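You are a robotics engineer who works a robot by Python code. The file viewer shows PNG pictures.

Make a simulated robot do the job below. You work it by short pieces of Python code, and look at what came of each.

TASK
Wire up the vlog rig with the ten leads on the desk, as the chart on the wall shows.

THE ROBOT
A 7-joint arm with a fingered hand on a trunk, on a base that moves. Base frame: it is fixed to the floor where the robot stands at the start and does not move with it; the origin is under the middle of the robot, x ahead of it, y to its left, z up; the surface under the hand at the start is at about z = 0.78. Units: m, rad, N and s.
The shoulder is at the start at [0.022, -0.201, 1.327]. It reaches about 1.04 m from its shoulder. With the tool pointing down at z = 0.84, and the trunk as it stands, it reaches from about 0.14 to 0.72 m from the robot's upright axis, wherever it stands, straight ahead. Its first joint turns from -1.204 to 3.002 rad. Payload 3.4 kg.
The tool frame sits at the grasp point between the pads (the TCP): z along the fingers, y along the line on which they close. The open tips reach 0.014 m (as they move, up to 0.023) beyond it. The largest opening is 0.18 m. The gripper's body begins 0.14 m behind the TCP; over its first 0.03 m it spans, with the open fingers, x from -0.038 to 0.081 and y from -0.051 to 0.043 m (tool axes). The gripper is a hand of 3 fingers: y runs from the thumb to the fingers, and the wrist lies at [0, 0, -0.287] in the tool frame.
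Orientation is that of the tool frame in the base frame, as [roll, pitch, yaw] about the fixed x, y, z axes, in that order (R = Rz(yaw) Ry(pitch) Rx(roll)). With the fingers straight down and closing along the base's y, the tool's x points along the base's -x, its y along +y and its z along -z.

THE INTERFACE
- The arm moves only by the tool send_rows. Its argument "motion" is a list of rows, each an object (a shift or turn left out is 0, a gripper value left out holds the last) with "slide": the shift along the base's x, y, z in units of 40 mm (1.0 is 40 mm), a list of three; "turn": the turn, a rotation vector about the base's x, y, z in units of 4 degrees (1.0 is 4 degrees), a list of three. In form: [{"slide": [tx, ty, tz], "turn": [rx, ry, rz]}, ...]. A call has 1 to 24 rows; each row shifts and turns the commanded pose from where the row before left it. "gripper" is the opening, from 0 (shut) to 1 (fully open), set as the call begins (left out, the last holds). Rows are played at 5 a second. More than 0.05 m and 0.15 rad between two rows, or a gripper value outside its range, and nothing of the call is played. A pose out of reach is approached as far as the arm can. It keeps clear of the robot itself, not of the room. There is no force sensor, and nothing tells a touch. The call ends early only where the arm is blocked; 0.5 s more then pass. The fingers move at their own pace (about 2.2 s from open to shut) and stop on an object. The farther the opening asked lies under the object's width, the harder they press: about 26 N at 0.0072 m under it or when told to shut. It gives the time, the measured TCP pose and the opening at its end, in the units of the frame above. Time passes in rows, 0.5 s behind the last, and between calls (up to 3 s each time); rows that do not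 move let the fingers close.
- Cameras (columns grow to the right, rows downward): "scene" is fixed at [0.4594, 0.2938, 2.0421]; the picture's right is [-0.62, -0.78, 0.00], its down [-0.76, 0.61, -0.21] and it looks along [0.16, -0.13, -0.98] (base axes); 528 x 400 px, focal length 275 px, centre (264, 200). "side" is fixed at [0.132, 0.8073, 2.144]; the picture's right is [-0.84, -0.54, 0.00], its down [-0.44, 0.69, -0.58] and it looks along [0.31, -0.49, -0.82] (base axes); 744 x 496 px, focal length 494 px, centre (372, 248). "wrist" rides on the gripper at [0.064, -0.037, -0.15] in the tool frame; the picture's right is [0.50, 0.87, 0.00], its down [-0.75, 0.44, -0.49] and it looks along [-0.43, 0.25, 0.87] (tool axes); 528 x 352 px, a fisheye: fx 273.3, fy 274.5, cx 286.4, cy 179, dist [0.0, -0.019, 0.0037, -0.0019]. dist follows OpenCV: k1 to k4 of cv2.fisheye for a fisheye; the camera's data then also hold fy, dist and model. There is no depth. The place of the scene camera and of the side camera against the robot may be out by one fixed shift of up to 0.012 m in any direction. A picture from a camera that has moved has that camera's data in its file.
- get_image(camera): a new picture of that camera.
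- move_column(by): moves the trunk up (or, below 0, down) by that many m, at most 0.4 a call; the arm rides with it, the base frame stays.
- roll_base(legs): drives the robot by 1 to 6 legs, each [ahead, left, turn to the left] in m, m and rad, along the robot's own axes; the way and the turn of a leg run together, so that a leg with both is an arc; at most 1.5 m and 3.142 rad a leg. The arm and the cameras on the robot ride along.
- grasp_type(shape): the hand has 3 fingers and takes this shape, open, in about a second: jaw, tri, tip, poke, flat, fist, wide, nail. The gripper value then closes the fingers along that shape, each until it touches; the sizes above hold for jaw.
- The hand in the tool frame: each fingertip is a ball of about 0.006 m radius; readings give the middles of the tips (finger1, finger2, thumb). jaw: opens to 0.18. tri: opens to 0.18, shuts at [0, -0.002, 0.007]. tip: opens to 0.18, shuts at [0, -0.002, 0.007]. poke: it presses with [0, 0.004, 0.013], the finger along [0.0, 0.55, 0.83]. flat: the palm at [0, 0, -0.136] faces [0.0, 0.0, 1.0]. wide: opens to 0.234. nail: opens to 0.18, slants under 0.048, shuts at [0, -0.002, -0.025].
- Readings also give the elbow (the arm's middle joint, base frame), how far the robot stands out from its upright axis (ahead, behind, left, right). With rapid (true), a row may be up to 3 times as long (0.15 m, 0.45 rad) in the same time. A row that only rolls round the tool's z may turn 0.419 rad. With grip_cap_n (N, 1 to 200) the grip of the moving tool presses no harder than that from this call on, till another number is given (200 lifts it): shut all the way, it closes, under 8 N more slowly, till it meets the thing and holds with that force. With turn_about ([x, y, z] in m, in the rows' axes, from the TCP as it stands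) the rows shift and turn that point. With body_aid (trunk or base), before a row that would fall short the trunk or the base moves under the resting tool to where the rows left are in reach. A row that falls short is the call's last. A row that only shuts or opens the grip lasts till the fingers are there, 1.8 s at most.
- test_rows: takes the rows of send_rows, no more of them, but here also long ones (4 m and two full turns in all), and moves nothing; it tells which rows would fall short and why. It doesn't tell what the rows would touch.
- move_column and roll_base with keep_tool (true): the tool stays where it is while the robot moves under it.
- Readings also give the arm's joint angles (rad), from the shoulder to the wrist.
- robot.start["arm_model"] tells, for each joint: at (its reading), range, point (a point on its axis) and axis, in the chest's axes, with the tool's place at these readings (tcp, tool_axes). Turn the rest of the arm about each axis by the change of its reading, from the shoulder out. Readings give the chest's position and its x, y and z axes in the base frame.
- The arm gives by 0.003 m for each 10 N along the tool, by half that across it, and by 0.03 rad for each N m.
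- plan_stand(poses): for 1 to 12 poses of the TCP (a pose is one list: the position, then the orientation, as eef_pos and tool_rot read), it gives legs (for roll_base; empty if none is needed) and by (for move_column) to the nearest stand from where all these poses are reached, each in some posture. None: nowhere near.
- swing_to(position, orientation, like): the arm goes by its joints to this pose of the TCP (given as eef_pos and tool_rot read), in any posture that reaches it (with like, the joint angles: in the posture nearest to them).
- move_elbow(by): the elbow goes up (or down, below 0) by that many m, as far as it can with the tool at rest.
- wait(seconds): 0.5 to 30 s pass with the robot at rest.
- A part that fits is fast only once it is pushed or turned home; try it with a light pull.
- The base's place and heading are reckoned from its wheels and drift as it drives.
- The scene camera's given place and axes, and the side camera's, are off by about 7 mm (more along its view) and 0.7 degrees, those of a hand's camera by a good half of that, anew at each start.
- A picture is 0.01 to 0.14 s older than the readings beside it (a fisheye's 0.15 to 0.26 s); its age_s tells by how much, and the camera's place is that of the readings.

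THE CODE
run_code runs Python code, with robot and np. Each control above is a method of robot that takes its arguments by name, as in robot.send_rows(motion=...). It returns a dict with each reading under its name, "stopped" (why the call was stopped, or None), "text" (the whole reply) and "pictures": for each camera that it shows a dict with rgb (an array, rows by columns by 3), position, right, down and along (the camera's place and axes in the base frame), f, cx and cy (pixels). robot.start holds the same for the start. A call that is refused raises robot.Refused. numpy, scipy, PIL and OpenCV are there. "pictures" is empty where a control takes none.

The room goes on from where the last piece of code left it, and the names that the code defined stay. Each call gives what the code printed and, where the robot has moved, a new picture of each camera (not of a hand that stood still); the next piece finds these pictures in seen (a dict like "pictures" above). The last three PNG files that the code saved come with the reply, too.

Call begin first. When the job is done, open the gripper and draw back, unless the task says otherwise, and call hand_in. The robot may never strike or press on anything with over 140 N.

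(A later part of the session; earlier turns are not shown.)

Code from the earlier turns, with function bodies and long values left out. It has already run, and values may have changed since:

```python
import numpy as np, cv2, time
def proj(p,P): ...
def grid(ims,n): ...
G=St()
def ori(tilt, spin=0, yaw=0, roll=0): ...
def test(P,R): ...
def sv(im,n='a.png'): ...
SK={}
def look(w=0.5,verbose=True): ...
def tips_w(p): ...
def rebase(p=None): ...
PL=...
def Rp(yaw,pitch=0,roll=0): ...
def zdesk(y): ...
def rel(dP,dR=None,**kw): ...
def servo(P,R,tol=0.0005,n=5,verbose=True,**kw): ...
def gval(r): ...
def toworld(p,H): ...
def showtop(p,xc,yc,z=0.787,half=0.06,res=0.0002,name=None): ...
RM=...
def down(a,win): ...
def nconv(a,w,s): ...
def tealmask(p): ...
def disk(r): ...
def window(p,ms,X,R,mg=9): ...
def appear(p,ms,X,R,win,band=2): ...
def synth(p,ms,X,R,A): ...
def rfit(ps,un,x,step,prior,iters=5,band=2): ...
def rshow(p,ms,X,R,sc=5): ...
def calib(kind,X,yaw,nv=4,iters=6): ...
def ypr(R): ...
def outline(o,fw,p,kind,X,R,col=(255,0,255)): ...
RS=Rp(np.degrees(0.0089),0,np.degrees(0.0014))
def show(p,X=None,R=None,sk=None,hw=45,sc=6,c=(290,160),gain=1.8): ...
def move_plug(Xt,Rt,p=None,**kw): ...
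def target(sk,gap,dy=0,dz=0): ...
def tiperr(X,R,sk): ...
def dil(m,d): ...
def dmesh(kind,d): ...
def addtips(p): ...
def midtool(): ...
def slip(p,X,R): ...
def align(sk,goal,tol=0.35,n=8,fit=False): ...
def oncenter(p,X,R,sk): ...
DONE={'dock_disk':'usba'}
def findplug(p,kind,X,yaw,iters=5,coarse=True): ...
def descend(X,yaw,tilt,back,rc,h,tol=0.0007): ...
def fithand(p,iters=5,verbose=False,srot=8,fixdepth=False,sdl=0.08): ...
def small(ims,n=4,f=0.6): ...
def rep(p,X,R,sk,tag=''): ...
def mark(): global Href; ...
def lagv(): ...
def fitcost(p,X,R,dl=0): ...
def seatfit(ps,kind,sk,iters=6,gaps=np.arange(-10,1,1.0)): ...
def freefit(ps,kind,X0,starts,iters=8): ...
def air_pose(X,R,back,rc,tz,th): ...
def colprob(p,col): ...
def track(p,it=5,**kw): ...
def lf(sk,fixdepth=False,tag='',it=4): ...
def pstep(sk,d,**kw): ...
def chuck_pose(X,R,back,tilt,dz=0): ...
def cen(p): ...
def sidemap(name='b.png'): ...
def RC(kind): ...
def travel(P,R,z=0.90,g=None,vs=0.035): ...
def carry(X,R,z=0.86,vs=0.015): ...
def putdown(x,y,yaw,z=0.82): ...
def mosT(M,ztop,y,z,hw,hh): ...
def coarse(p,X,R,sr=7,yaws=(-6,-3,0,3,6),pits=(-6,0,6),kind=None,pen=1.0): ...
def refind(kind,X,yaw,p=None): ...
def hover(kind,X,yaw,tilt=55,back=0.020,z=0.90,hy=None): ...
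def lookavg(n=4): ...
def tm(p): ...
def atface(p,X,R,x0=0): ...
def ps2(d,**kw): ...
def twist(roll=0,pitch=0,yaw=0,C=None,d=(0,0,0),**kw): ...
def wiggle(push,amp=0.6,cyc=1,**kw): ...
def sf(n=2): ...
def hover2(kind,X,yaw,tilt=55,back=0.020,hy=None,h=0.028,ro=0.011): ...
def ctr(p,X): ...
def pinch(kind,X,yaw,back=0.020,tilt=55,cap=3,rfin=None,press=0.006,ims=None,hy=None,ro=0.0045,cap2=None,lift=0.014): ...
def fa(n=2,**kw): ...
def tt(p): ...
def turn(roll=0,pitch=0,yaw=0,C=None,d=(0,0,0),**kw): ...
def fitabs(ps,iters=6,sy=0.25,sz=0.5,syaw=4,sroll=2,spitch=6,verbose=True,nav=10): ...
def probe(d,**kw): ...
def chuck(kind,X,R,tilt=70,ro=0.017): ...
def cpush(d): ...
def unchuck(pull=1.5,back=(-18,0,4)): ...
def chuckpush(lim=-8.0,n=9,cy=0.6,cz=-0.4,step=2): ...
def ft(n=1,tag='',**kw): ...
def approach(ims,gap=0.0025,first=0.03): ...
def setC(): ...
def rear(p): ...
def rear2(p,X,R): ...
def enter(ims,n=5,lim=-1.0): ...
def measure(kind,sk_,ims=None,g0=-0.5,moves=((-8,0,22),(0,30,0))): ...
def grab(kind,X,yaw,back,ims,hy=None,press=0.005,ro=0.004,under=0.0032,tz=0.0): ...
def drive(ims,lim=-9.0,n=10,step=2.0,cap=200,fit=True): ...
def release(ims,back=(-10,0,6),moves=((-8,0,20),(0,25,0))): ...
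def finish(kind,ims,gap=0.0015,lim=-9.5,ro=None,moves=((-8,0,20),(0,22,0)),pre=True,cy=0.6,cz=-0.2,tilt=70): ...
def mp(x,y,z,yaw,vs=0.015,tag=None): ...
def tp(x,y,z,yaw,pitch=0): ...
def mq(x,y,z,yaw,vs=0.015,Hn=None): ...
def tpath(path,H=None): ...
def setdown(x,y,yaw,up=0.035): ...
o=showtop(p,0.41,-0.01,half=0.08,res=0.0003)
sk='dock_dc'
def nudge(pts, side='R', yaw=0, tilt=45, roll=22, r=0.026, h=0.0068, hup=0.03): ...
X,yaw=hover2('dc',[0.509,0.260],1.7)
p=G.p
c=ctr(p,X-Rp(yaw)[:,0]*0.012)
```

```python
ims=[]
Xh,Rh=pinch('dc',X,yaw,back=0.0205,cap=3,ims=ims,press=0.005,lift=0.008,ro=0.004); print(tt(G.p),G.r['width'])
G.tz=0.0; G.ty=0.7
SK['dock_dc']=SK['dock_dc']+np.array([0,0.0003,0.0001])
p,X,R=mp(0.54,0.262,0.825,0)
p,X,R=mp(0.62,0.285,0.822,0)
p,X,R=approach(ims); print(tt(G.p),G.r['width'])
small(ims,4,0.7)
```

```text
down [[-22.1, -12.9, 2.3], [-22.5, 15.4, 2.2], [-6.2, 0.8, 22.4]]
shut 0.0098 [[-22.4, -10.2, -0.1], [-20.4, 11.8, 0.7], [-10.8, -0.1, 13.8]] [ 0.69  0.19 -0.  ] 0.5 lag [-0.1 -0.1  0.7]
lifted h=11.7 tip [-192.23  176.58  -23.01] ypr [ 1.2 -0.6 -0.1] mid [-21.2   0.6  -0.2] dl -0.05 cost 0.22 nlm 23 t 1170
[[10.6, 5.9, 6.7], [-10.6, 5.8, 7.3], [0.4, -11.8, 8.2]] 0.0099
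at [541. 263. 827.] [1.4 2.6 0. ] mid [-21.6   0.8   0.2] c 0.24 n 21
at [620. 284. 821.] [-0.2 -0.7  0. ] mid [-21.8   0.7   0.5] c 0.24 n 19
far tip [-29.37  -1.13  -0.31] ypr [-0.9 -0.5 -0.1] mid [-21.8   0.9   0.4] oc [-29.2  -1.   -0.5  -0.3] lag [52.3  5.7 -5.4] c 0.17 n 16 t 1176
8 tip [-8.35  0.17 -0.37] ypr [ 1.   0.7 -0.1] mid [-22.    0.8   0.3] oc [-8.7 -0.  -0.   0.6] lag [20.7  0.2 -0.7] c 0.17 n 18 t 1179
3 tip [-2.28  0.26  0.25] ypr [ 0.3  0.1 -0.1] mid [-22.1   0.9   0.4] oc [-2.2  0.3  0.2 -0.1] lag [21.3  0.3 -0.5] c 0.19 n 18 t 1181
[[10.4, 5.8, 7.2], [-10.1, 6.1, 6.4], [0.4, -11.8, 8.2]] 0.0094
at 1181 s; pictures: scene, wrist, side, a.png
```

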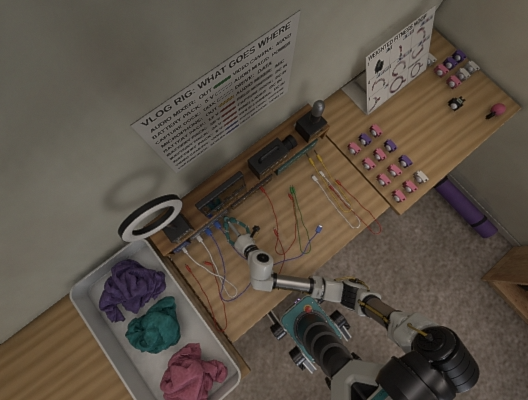

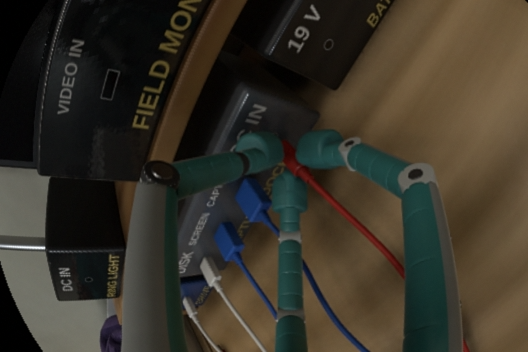

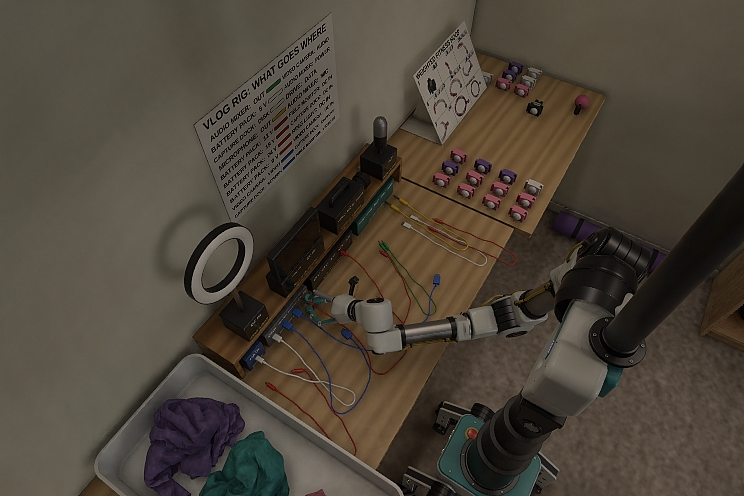

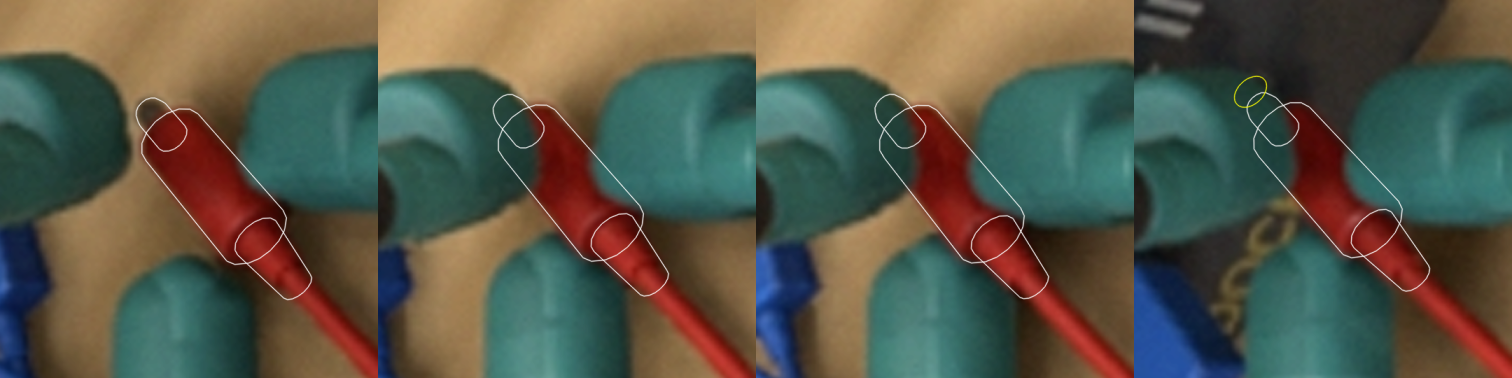

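```python
ims=[]; p,X,R=enter(ims)
def drive(ims,lim=-9.0,n=10,step=2.0,cap=200,fit=True,maxslip=99,g=None):
    e=rear(G.p); first=True; home=-G.back*1e3-0.5; G.log=[]
    for k in range(n):
        kw=dict(grip_cap_n=cap) if first else {}
        if first and g is not None: kw['gripper']=g
        rel(RS@np.array([step if not first else 1.0,-np.clip(e[1],-1.5,1.5)*0.8-0.25*(not first),-np.clip(e[2],-1.5,1.5)*0.8])*1e-3,vs=0.002,**kw); first=False
        p=look(0.5,False); e=rear(p); l=lagv(); th=(tips_w(p)[2]-SK[sk])@RS*1e3; addtips(p)
        X,R=track(p,3,fixdepth=True); gap=RS[:,0]@(X-SK[sk])*1e3; sl=e[0]+G.back*1e3-gap; t=(tips_w(p)-SK[sk])@RS*1e3
        print('dr rear',np.round(e,1),'lag',np.round(l,1),'thumb %.1f'%th[0],'gap %.1f slip %.1f oc %s ypr %s c %.2f'%(gap,sl,np.round(oncenter(p,X,R,sk)[[0,1,3]],1),np.round(ypr(RS.T@R),1),G.cost),'fz',np.round(t[:2,2],1),'w',G.r['width'])
        G.gap=gap
        if l[0]<lim or th[0]>-6.5 or e[0]>home+2.5 or sl>maxslip: break
    X,R=toworld(p,G.H); ims.append(show(p,X,R,sk)); return p,X,R
p,X,R=drive(ims,lim=-7,n=6,step=1.5,cap=8,maxslip=3); ims.append(show(p)); small(ims,4,0.8)
```

```text
in tip [-1.39  0.04  0.6 ] ypr [ 0.3 -0.3 -0.1] mid [-21.8   0.8   0.3] oc [-0.9  0.3  0.1 -0.7] lag [-0.8 -0.1  0.6] c 0.21 n 18 t 1182
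      rear [-32.6  -0.2   0.6] [-32.4   0.1   0.3]
in tip [-0.9  -0.51  0.79] ypr [-2.8  2.5 -0.1] mid [-21.4   0.9   0.5] oc [-0.  -0.1 -0.1 -1.3] lag [-1.   1.  -0.1] c 0.18 n 17 t 1183
      rear [-31.6   1.   -0.5] [-31.5   1.5  -1.4]
in tip [-0.18 -0.83  2.05] ypr [-2.8  4.2 -0.1] mid [-20.5   1.2   0.9] oc [ 1.8  0.1  0.1 -3. ] lag [-0.7  1.4  0.6] c 0.23 n 18 t 1185
      rear [-30.1   0.9   0.5] [-29.6   1.7  -2.3]
in tip [ 0.03 -0.81  1.73] ypr [-2.6  3.4 -0.1] mid [-20.    0.7  -0.1] oc [ 1.8  0.   0.  -2.6] lag [-1.3  1.3  0.1] c 0.21 n 18 t 1186
      rear [-29.5   0.2  -0.3] [-29.7   1.5  -1.8]
dr rear [-28.7  -0.3  -0.7] lag [-1.5  1.  -0.5] thumb -17.2 gap -8.4 slip 1.7 oc [ 2.7 -0.3 -2.5] ypr [-2.1  3.4 -0.1] c 0.20 fz [-1.3 -0.3] w 0.009
dr rear [-28.4  -0.8  -0.2] lag [-2.6  0.5 -0.6] thumb -16.8 gap -8.0 slip 1.7 oc [ 3.3 -0.3 -2.9] ypr [-1.2  3.1 -0.1] c 0.19 fz [-0.8  0.1] w 0.009
dr rear [-27.5  -0.6   0.1] lag [-3.3  0.3 -0.5] thumb -16.0 gap -7.1 slip 1.7 oc [ 4.1  0.  -2.7] ypr [-0.5  2.5 -0.1] c 0.19 fz [0.7 0.4] w 0.0094
dr rear [-25.8  -0.2   0. ] lag [-3.   0.4 -0.5] thumb -14.2 gap -6.7 slip 3.0 oc [ 4.7  0.2 -3. ] ypr [-0.9  3.1 -0.1] c 0.22 fz [0.6 0.4] w 0.0093
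dr rear [-24.9  -0.5  -0.1] lag [-3.6  0.2 -0.5] thumb -13.3 gap -6.0 slip 3.2 oc [ 4.8  0.2 -2.1] ypr [ 0.   2.1 -0.1] c 0.16 fz [0.5 0.3] w 0.0094
at 1192 s; pictures: scene, wrist, side, a.png
```

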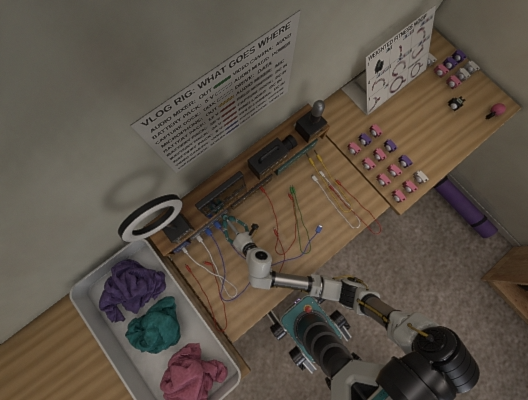

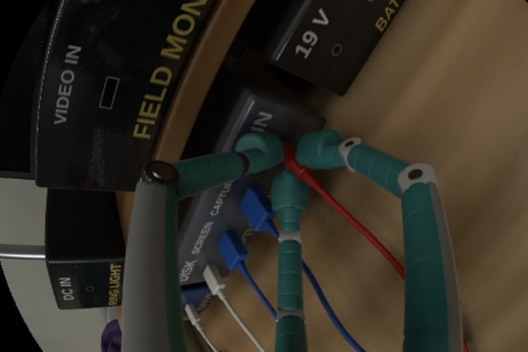

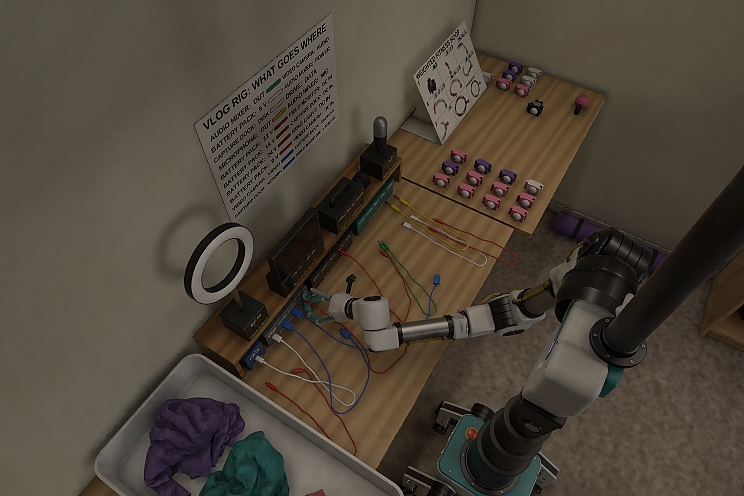

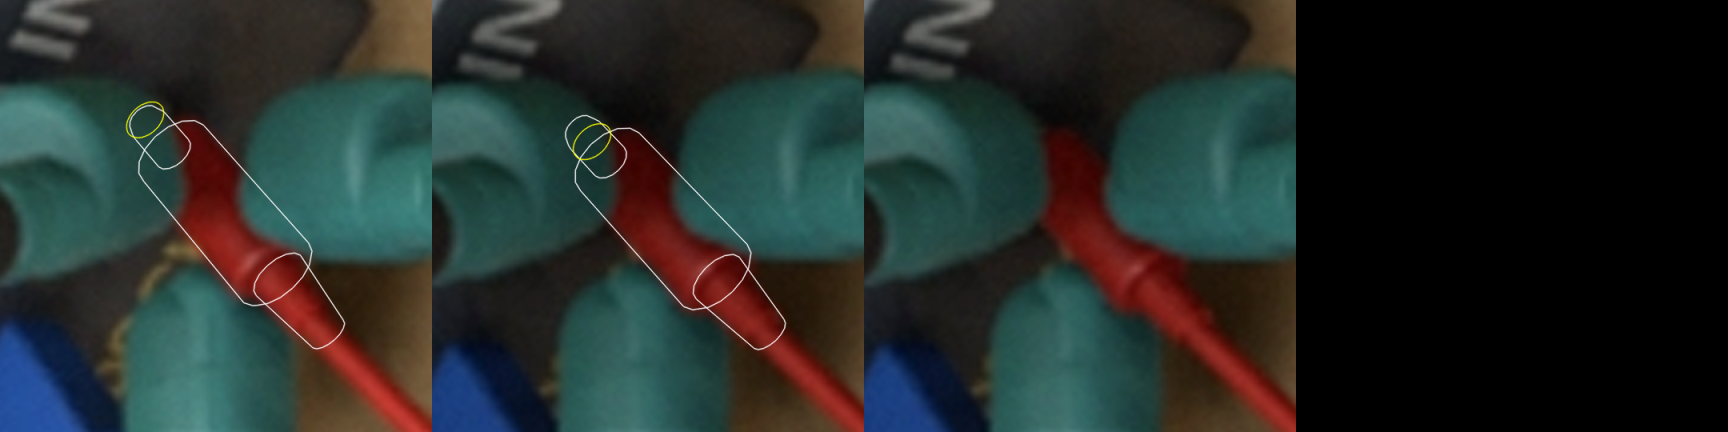

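```python
ims=[]; p,X,R=drive(ims,lim=-7,n=4,step=1.5,cap=200,maxslip=7); ims.append(show(p)); small(ims,4,0.8)
```

```text
dr rear [-23.    0.8   0.3] lag [-2.8  1.2 -0.3] thumb -11.5 gap -6.3 slip 5.4 oc [ 5.5  0.2 -3.8] ypr [-3.3  8.3 -0.1] c 0.20 fz [0.9 1. ] w 0.0095
dr rear [-20.9  -0.6   1. ] lag [-2.1  0.6  0.6] thumb -9.3 gap -6.4 slip 7.6 oc [ 6.1  0.1 -5. ] ypr [-3.8 11.1 -0.1] c 0.22 fz [3.3 2.3] w 0.0095
at 1194 s; pictures: scene, wrist, side, a.png
```

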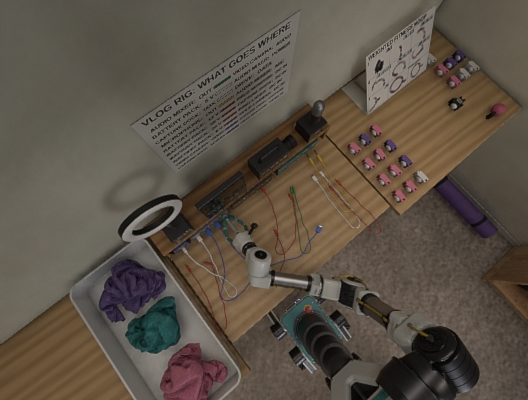

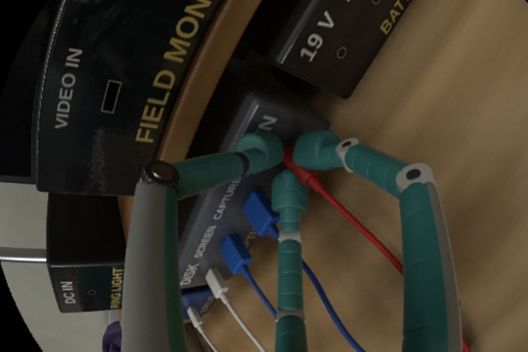

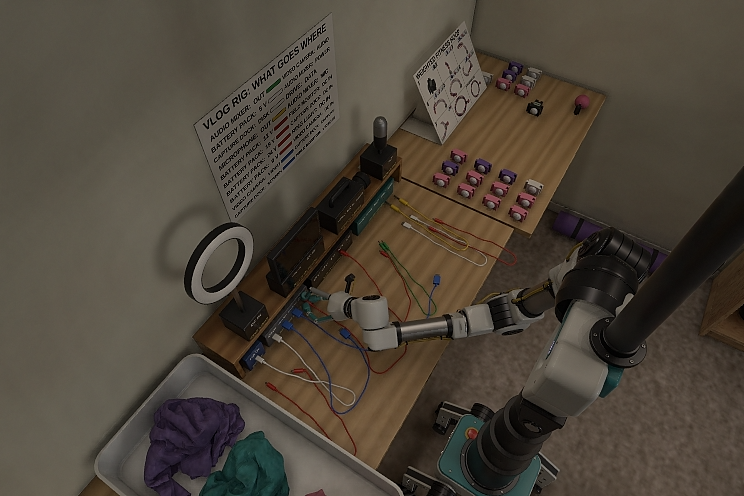

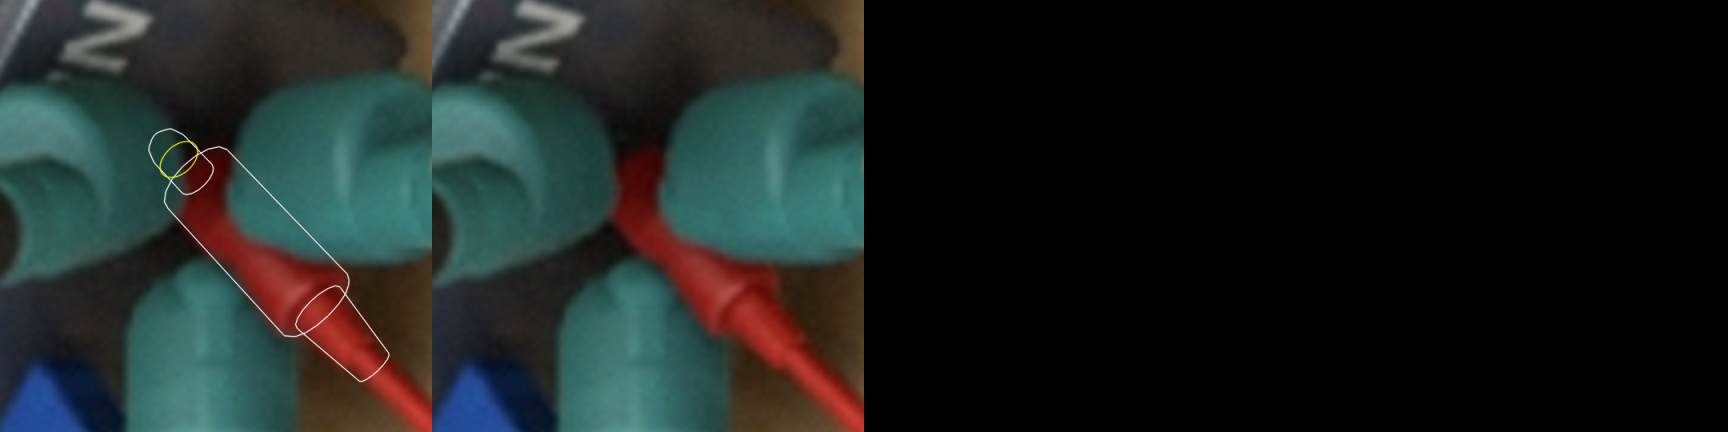

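```python
ims=[]
rel(RS@np.array([-1.2,0.4,0])*1e-3,grip_cap_n=3,hold=1); ps=[look(0.5,False) for _ in range(2)]; p=ps[-1]
for g in(-7,-5): x,(m_,X,R)=seatfit(ps,'dc',sk,8,gaps=[g]); ims.append(show(p,X,R,sk))
print(np.round((tips_w(p)-SK[sk])@RS*1e3,1),lagv()); ims.append(show(p)); small(ims,4,0.8)
```

```text
dock_dc body front (gap,y,z) [-6.41 -0.06 -0.03] ypr [0.1 3.  0. ] dl 0.07 cost 0.2
dock_dc body front (gap,y,z) [-7.1  -0.19 -0.08] ypr [ 3.1 -4.   0. ] dl 0.19 cost 0.24
[[-20.3  -8.4   1.3]
 [-20.2   9.1   1.9]
 [ -8.9   0.2  15.4]] [-0.4981  0.7312  1.3209]
at 1197 s; pictures: scene, wrist, side, a.png
```

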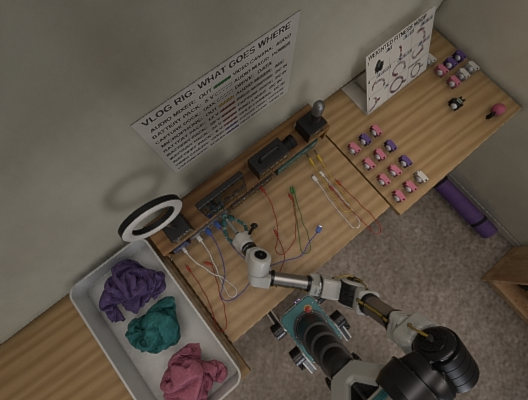

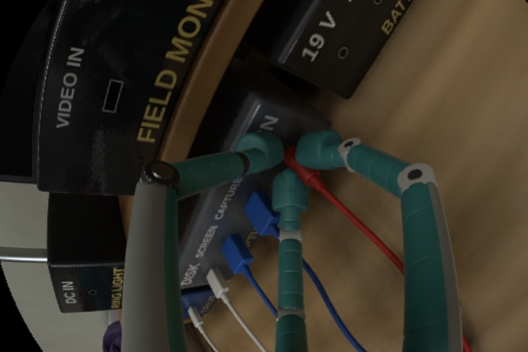

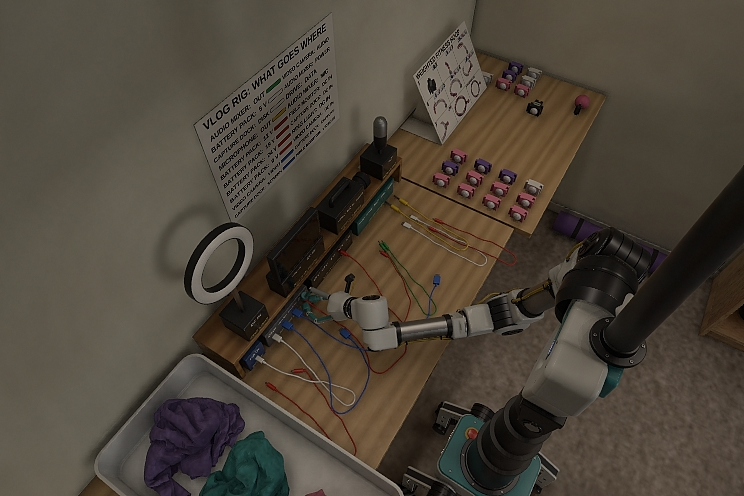

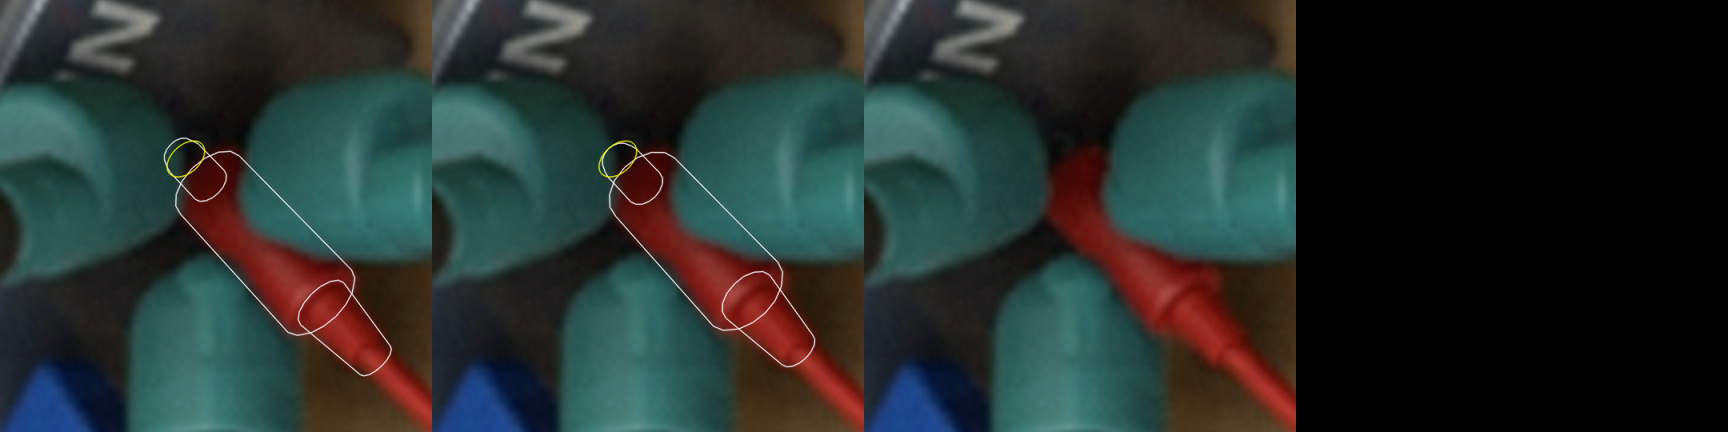

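```python
ims=[]
rel(RS@np.array([0.6,0,-1.0])*1e-3,grip_cap_n=1.5,hold=2)
rel([0,0,0],gripper=gval(RC('dc')+0.003),hold=3); ps=[look(0.5,False) for _ in range(2)]; p=ps[-1]
x,(m_,X,R)=seatfit(ps,'dc',sk,8,gaps=[-6.5]); ims.append(show(p,X,R,sk)); ims.append(show(p)); small(ims,4,0.8)
```

```text
dock_dc body front (gap,y,z) [-6.39 -0.1   0.03] ypr [ 0.1  2.6 -0. ] dl 0.17 cost 0.17
at 1200 s; pictures: scene, wrist, side, a.png
```

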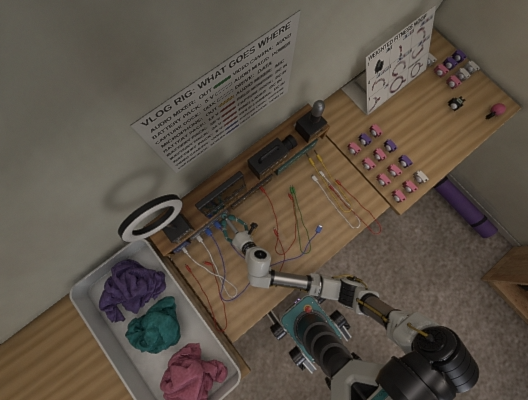

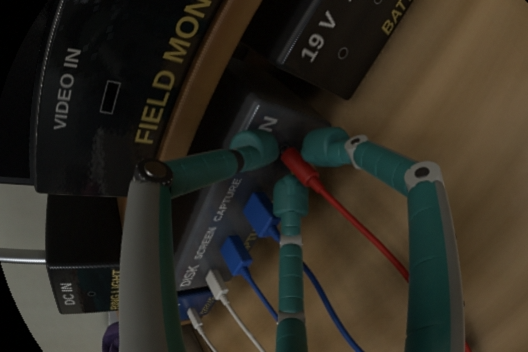

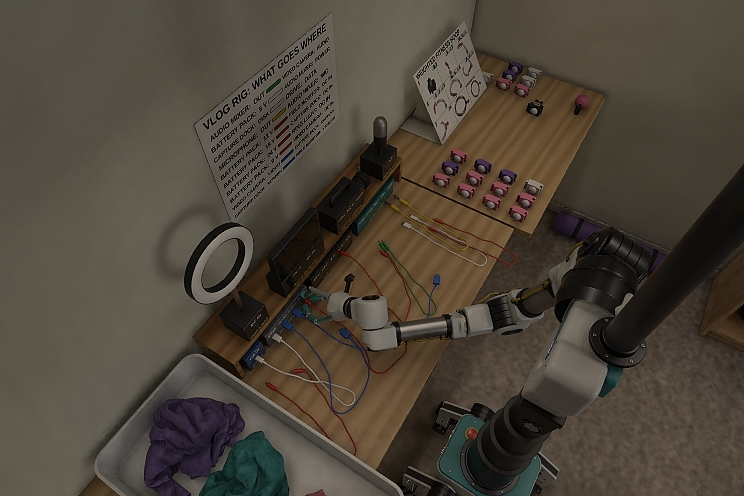

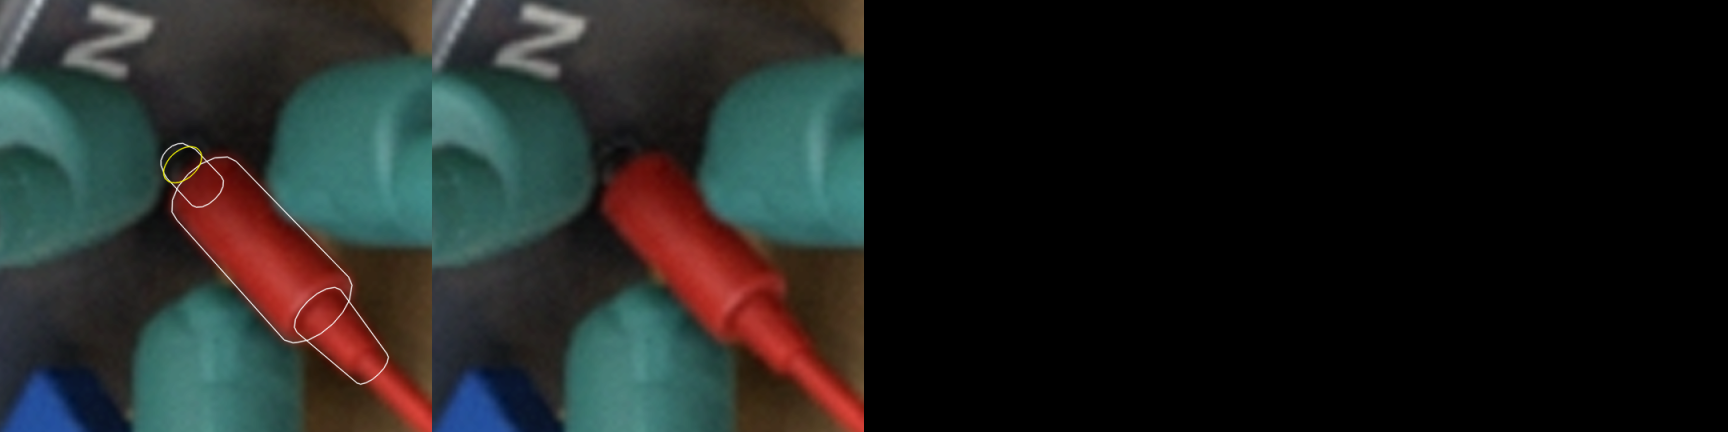

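```python
def finish(kind,ims,X=None,R=None,gap=0.0015,lim=-9.0,ro=0.017,moves=((-8,0,20),(0,-18,0)),pre=False,cy=0.6,cz=-0.2,tilt=70,n=14):
    G.kind=kind; Lb=RM[kind]['Lb']*1e-3
    if X is None: X=SK[sk]-RS[:,0]*gap
    else: X=X-R[:,0]*(Lb+0.0075)+RS[:,0]*(Lb+0.0075)
    if pre:
        P,Rt=chuck_pose(X,RS,Lb+0.0075,tilt,0.0); p=G.p
        rel(P+[-0.006,0,0.02]-p['Pt'],Rt@p['Rt'].T,vs=0.012,vr=0.06,gripper=gval(ro+0.002),grip_cap_n=200); look(0.5,False)
    chuck(kind,X,RS,tilt,ro=ro); p=chuckpush(lim,n=n,cy=cy,cz=cz); ims.append(show(p,SK[sk]-RS[:,0]*0.0004,RS,sk,c=(280,145),hw=40))
    unchuck(pull=0,back=(-8,0,8)); x=measure(kind,sk,ims,moves=moves); DONE[sk]=kind; return x
ims=[]; x=finish('dc',ims,X,R); small(ims,4,0.8)
```

```text
chuck cen [-39.5   0.4  -2.2] w 0.0014
[2.  0.1 0.8] cen [-39.    0.4  -1. ] lag [-1.6 -0.1 -0.1] w 0.0014
[2.  0.2 0.6] cen [-38.5   0.2  -0.4] lag [-3.2 -0.5 -0. ] w 0.0014
[2.  0.3 0.1] cen [-37.5   0.5   0.3] lag [-4.2 -0.4  0.5] w 0.0013
[ 2.   0.1 -0.3] cen [-36.8   0.4  -2.1] lag [-5.1 -0.6  0.3] w 0.0015
[2.  0.1 0.8] cen [-33.4   1.5  -1. ] lag [-3.8  0.5  0.1] w 0.0015
[ 2.  -0.6  0.5] cen [-33.    1.   -0.8] lag [-5.1  0.4 -0.2] w 0.0015
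[ 2.  -0.3  0.4] cen [-32.6   1.4   0. ] lag [-6.6  1.   0.2] w 0.0019
[ 2.  -0.5 -0.1] cen [-32.    0.7   0.1] lag [-8.1  1.4  0.5] w 0.0022
[ 2.  -0.1 -0.2] cen [-31.7   1.1  -0.1] lag [-9.7  1.5  1.2] w 0.0025
[-9.7  1.3  1. ] cen [-32.4   1.1   0.7] lag [-1.3  0.1 -0.2] w 0.0016
dock_dc body front (gap,y,z) [-0.53  0.05  0.07] ypr [ 0.9 -1.5  0. ] dl 0.22 cost 0.11
at 1228 s; pictures: scene, wrist, side, a.png
```

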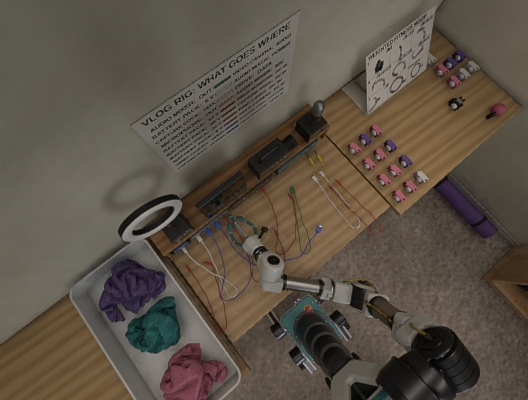

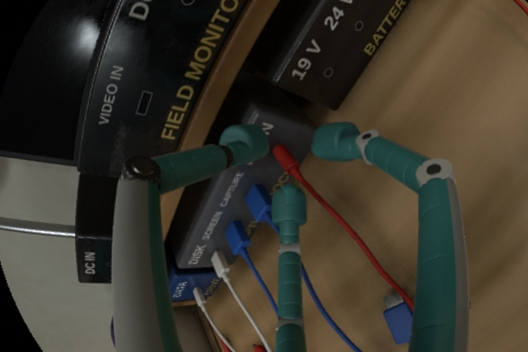

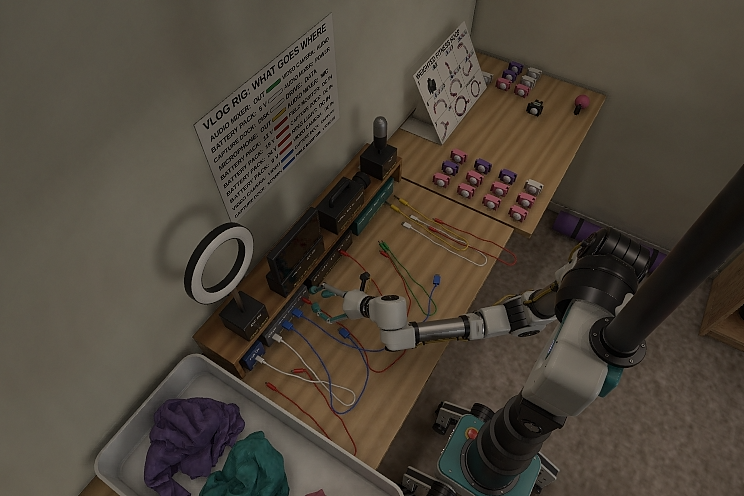

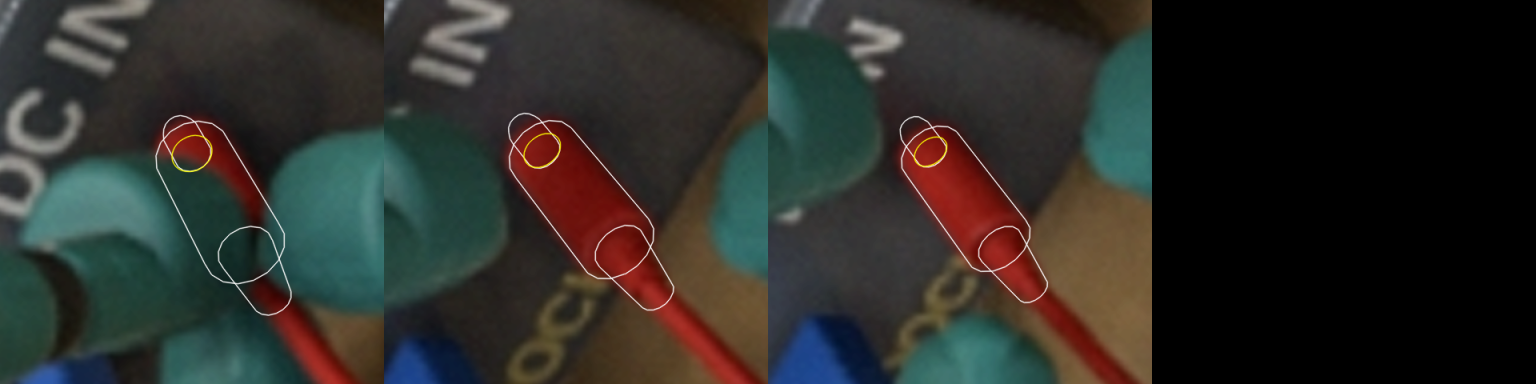

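```python
def survey(x,y,half=0.14,z=0.90,dx=-0.03,yaw=0,res=None,tilt=40):
    if G.p['Pt'][0]>0.66: rel([-0.015,0,0.015],vs=0.015); look(0.5,False)
    travel([x+dx,y+0.02,z],ori(tilt,90,yaw),z=z,g=gval(0.06)); p=look(0.5,False); print('nlm',p['nlm'],'elbow',G.r['elbow'])
    return showtop(p,x,y,half=half,res=res or half/400)
sv(survey(0.50,0.22))
```

```text
nlm 14 elbow [0.0349, 0.0527, 0.9431]
at 1231 s; pictures: scene, wrist, side, a.png
```

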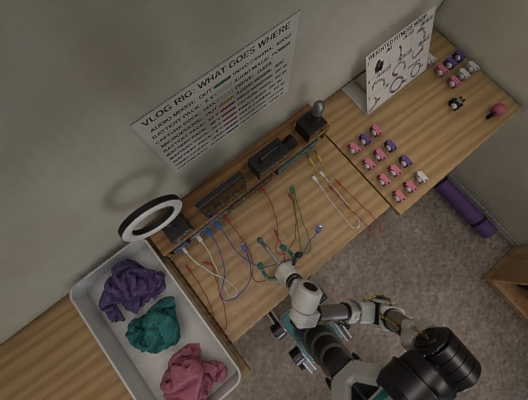

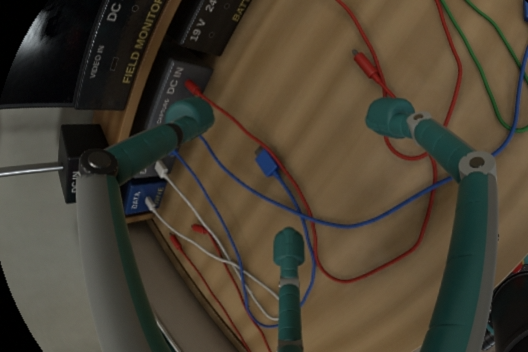

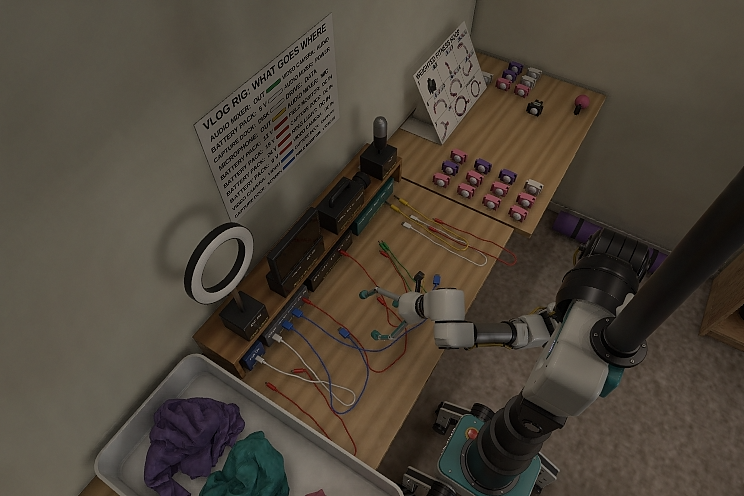

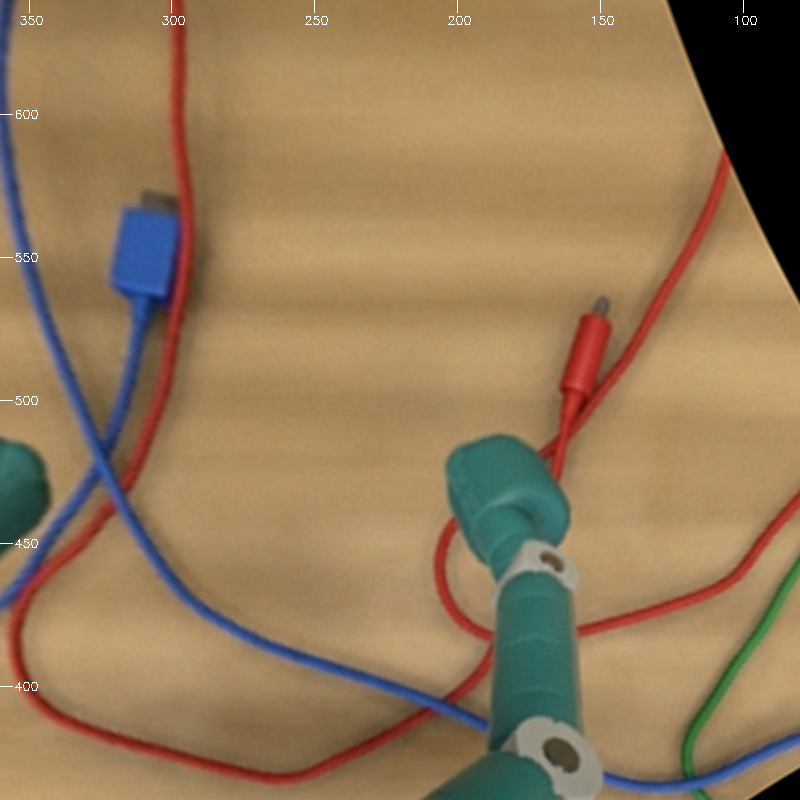

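```python
sk='b19'
p=nudge([(0.517,0.138),(0.519,0.166)],side='R',h=0.0108,hup=0.03)
X,yaw=hover2('dc',[0.531,0.178],0); p=G.p
c=ctr(p,X-Rp(yaw)[:,0]*0.012); sv(grid([cv2.resize(show(p,X,Rp(yaw),c=c),(600,600)),showtop(p,0.52,0.17,half=0.06,res=0.0002)],2))
```

```text
tip over [517.2 136.9 804.1] other [516.8 179.3 821.4]
down [517.  137.6 792. ]
at [519.5 167.2 790.7]
found [530.5 179.7 786.8] 5.3 cost 0.11 nlm 21
at 1244 s; pictures: scene, wrist, side, a.png
```

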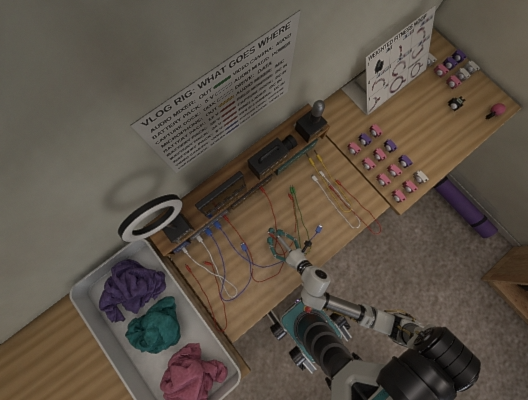

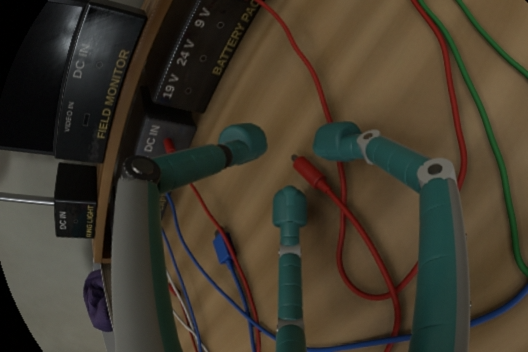

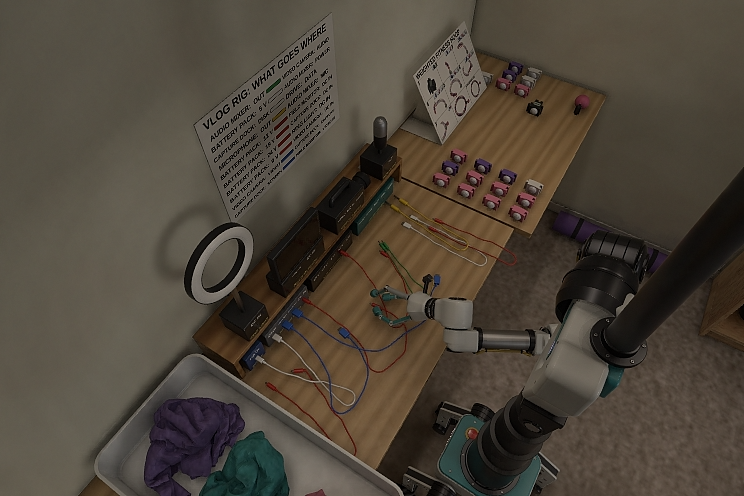

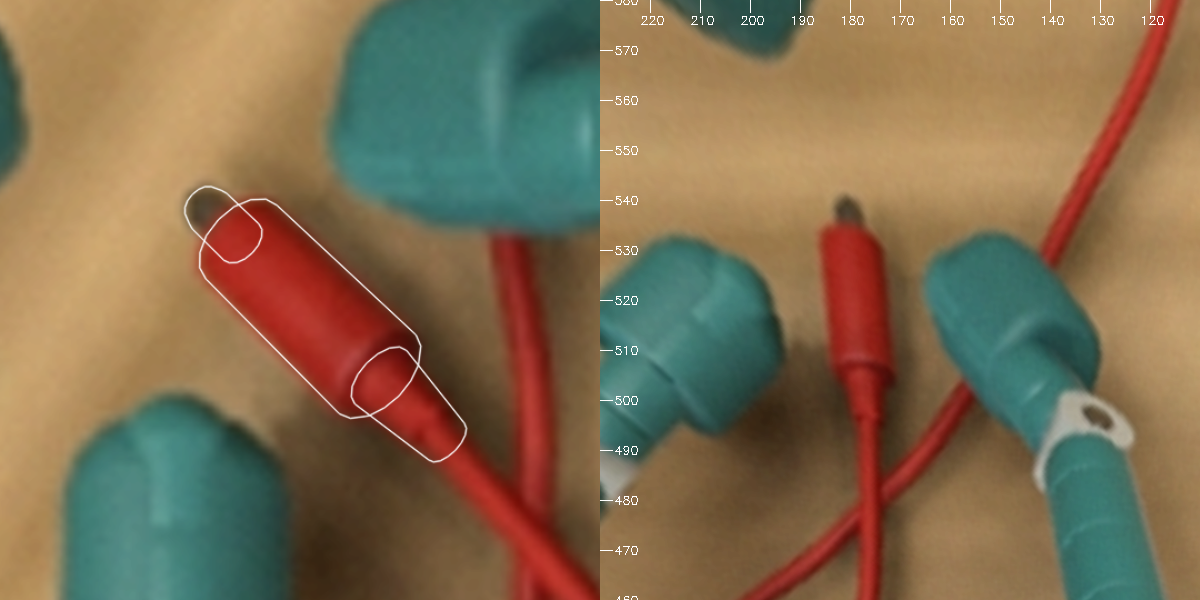

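```python
ims=[]
Xh,Rh=pinch('dc',X,yaw,back=0.0205,cap=3,ims=ims,press=0.005,lift=0.008,ro=0.0035); print(tt(G.p),G.r['width'])
G.tz=0.3; G.ty=0.7
p,X,R=mp(0.56,0.19,0.825,0)
p,X,R=mp(0.63,0.212,0.82,0)
p,X,R=approach(ims); p,X,R=enter(ims)
p,X,R=drive(ims,lim=-7,n=6,step=1.5,cap=8,maxslip=3)
small(ims,6,0.55)
```

```text
down [[-20.7, -13.0, 3.0], [-22.5, 13.4, 3.0], [-6.1, 0.2, 22.3]]
shut 0.0095 [[-21.0, -9.1, 3.5], [-21.7, 12.2, 0.3], [-15.9, 1.3, 10.9]] [ 0.97  0.35 -0.  ] 0.9 lag [-1.6  0.3 -0.2]
lifted h=8.1 tip [-171.41   93.28  -26.63] ypr [-1.5 -0.6 -0.1] mid [-21.    0.9   1.8] dl -0.08 cost 0.21 nlm 25 t 1259
[[11.0, 7.3, 6.9], [-9.6, 5.5, 6.5], [0.2, -11.3, 6.9]] 0.01
at [562. 194. 827.] [4.6 0.9 0. ] mid [-21.2   1.    0.9] c 0.29 n 24
at [628. 211. 820.] [-0.3  2.  -0. ] mid [-20.7   0.8   1.6] c 0.22 n 26
far tip [-28.97  -2.18   3.02] ypr [-2.1  0.3 -0.1] mid [-20.7   1.1   1.3] oc [-25.9  -0.5  -0.3  -4.8] lag [46.   2.9 -0.4] c 0.21 n 26 t 1265
8 tip [-8.01  0.29 -0.98] ypr [ 0.8  0.  -0.1] mid [-20.6   1.1   1.1] oc [-8.8 -0.2 -0.1  1.3] lag [21.1  0.8 -4. ] c 0.18 n 25 t 1267
3 tip [-2.85  1.12 -0.14] ypr [ 0.5  0.1 -0.1] mid [-20.7   1.1   1.3] oc [-3.4  0.8  0.4  0.8] lag [21.1  1.7 -4.1] c 0.23 n 25 t 1269
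al tip [-3.26  0.99  0.09] ypr [ 0.8  1.7 -0.1] mid [-20.2   1.1   1.3] oc [-3.6  0.8  0.4  0.5] lag [21.3  2.  -4.8] c 0.19 n 26 t 1271
al tip [-4.34  1.12  1.66] ypr [ 3.6  0.  -0.1] mid [-17.8   0.8   0.5] oc [-3.6  1.6  0.8 -1.2] lag [21.8  1.1 -4. ] c 0.24 n 24 t 1274
al tip [-6.21 -0.82 -1.49] ypr [-3.3 -2.6 -0.1] mid [-14.8   0.7   0.3] oc [-7.  -1.2 -0.6  1.3] lag [21.2  1.5 -4.6] c 0.19 n 26 t 1276
al tip [-5.98 -0.76 -1.75] ypr [-2.  -6.9 -0.1] mid [-11.1   0.7   0.2] oc [-6.9 -1.3 -0.7  1.5] lag [21.7  1.5 -4. ] c 0.13 n 25 t 1277
in tip [-0.09 -1.88 -2.25] ypr [-2.7 -8.2 -0.1] mid [-11.7   0.7   0.3] oc [-0.9 -2.4 -1.2  1.4] lag [-0.3 -1.3 -1. ] c 0.10 n 25 t 1279
      rear [-20.9  -0.8   0.9] [-21.1  -1.4   1.7]
in tip [-2.45 -0.54 -2.59] ypr [-3.1 -9.2 -0.1] mid [-8.   0.8  0.7] oc [-3.9 -1.5 -0.8  2.5] lag [-0.1 -0.4 -0.7] c 0.08 n 25 t 1280
      rear [-19.5   0.5   0.7] [-24.1  -0.4   2.5]
in tip [-1.4  -1.46 -2.87] ypr [-3.1 -9.3 -0.1] mid [-8.2  0.8  0.7] oc [-2.8 -2.3 -1.2  2.3] lag [-0.5 -1.  -0.5] c 0.09 n 25 t 1281
      rear [-18.6  -0.3   0.4] [-22.9  -1.2   2.1]
in tip [-1.34 -0.44 -2.44] ypr [-2.8 -9.4 -0.1] mid [-6.   0.7  0.3] oc [-2.8 -1.3 -0.7  2.4] lag [ 0.5 -0.5 -0.5] c 0.09 n 25 t 1282
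      rear [-16.4   0.3   0.2] [-22.9  -0.4   2.6]
in tip [-0.64  0.07 -3.13] ypr [ -3.2 -12.7  -0.1] mid [-6.1  0.6  0.1] oc [-2.7 -1.2 -0.6  3.5] lag [ 0.1  0.3 -0.4] c 0.08 n 26 t 1284
      rear [-15.7   0.9   0.2] [-22.5  -0.1   3.8]
dr rear [-15.6   0.9   0.4] lag [-0.8  1.  -0. ] thumb -6.1 gap -9.8 slip 5.2 oc [-3.2 -1.7  4.2] ypr [ -3.7 -15.2  -0.1] c 0.08 fz [1.3 1.1] w 0.0091
at 1284 s; pictures: scene, wrist, side, a.png
```

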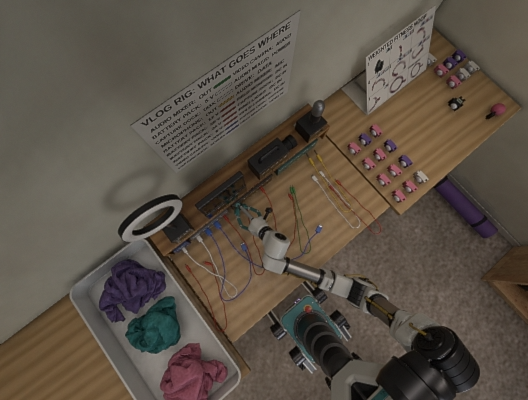

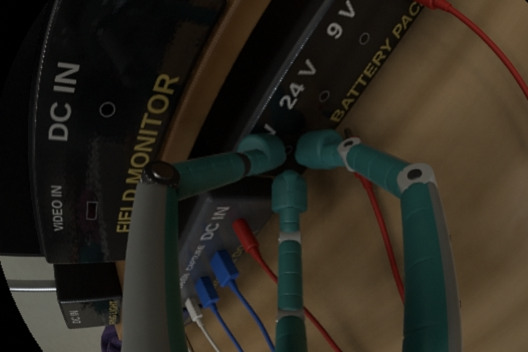

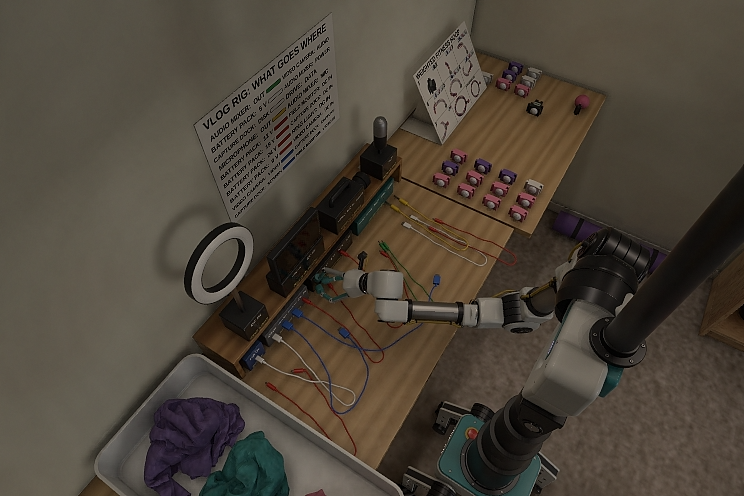

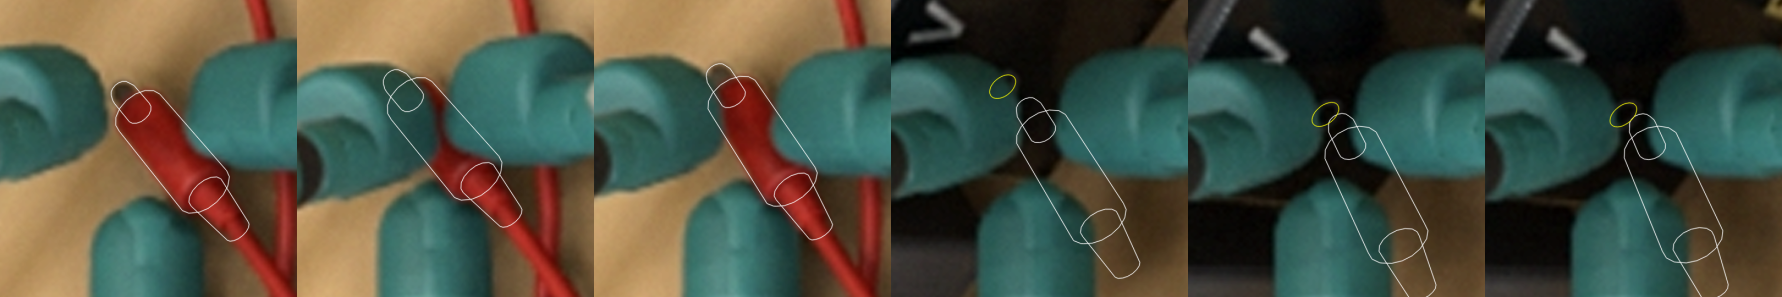

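```python
def colfrac(p,X,R,kind=None):
    kind=kind or G.kind; m=RM[kind]; pts=np.array([X+R@np.array([-s*1e-3,dy*1e-3,0]) for s in np.linspace(m['Lb']*0.55,m['Lb']+8,8) for dy in(-1,0,1)])
    u=np.round(proj(p,pts)).astype(int); c=p['rgb'][np.clip(u[:,1],0,351),np.clip(u[:,0],0,527)].astype(float); r,g,b=c.T; col=PL[kind]['col']
    ok={'red':(r>2.0*g)&(r>30),'blue':(b>1.6*r)&(b>1.35*g)&(b>30),'green':(g>1.5*r)&(g>1.5*b),'yellow':(r>2.6*b)&(g>2.2*b)&(g>0.72*r),'white':(c.min(1)>0.75*c.max(1))&(c.min(1)>70)}[col]
    return ok.mean()
class Lost(Exception): pass
_ft=ft
def ft(n=1,tag='',**kw):
    p,X,R=_ft(n,tag,**kw); f=colfrac(p,X,R)
    if f<0.3: raise Lost('plug not seen in the grip %.2f'%f)
    return p,X,R
rel([-0.025,0,0.02],vs=0.01,gripper=gval(0.022),grip_cap_n=200); p=look(0.5,False)
X,yaw=hover2('dc',[0.69,0.205],0,back=0.028); p=G.p
c=ctr(p,X-Rp(yaw)[:,0]*0.012); sv(grid([cv2.resize(show(p,X,Rp(yaw),c=c),(600,600)),showtop(p,0.67,0.21,half=0.06,res=0.0002)],2)); print(colfrac(p,X,Rp(yaw)))
```

```text
found [692.1 191.1 786.8] -17.6 cost 0.25 nlm 28
1.0
at 1288 s; pictures: scene, wrist, side, a.png
```

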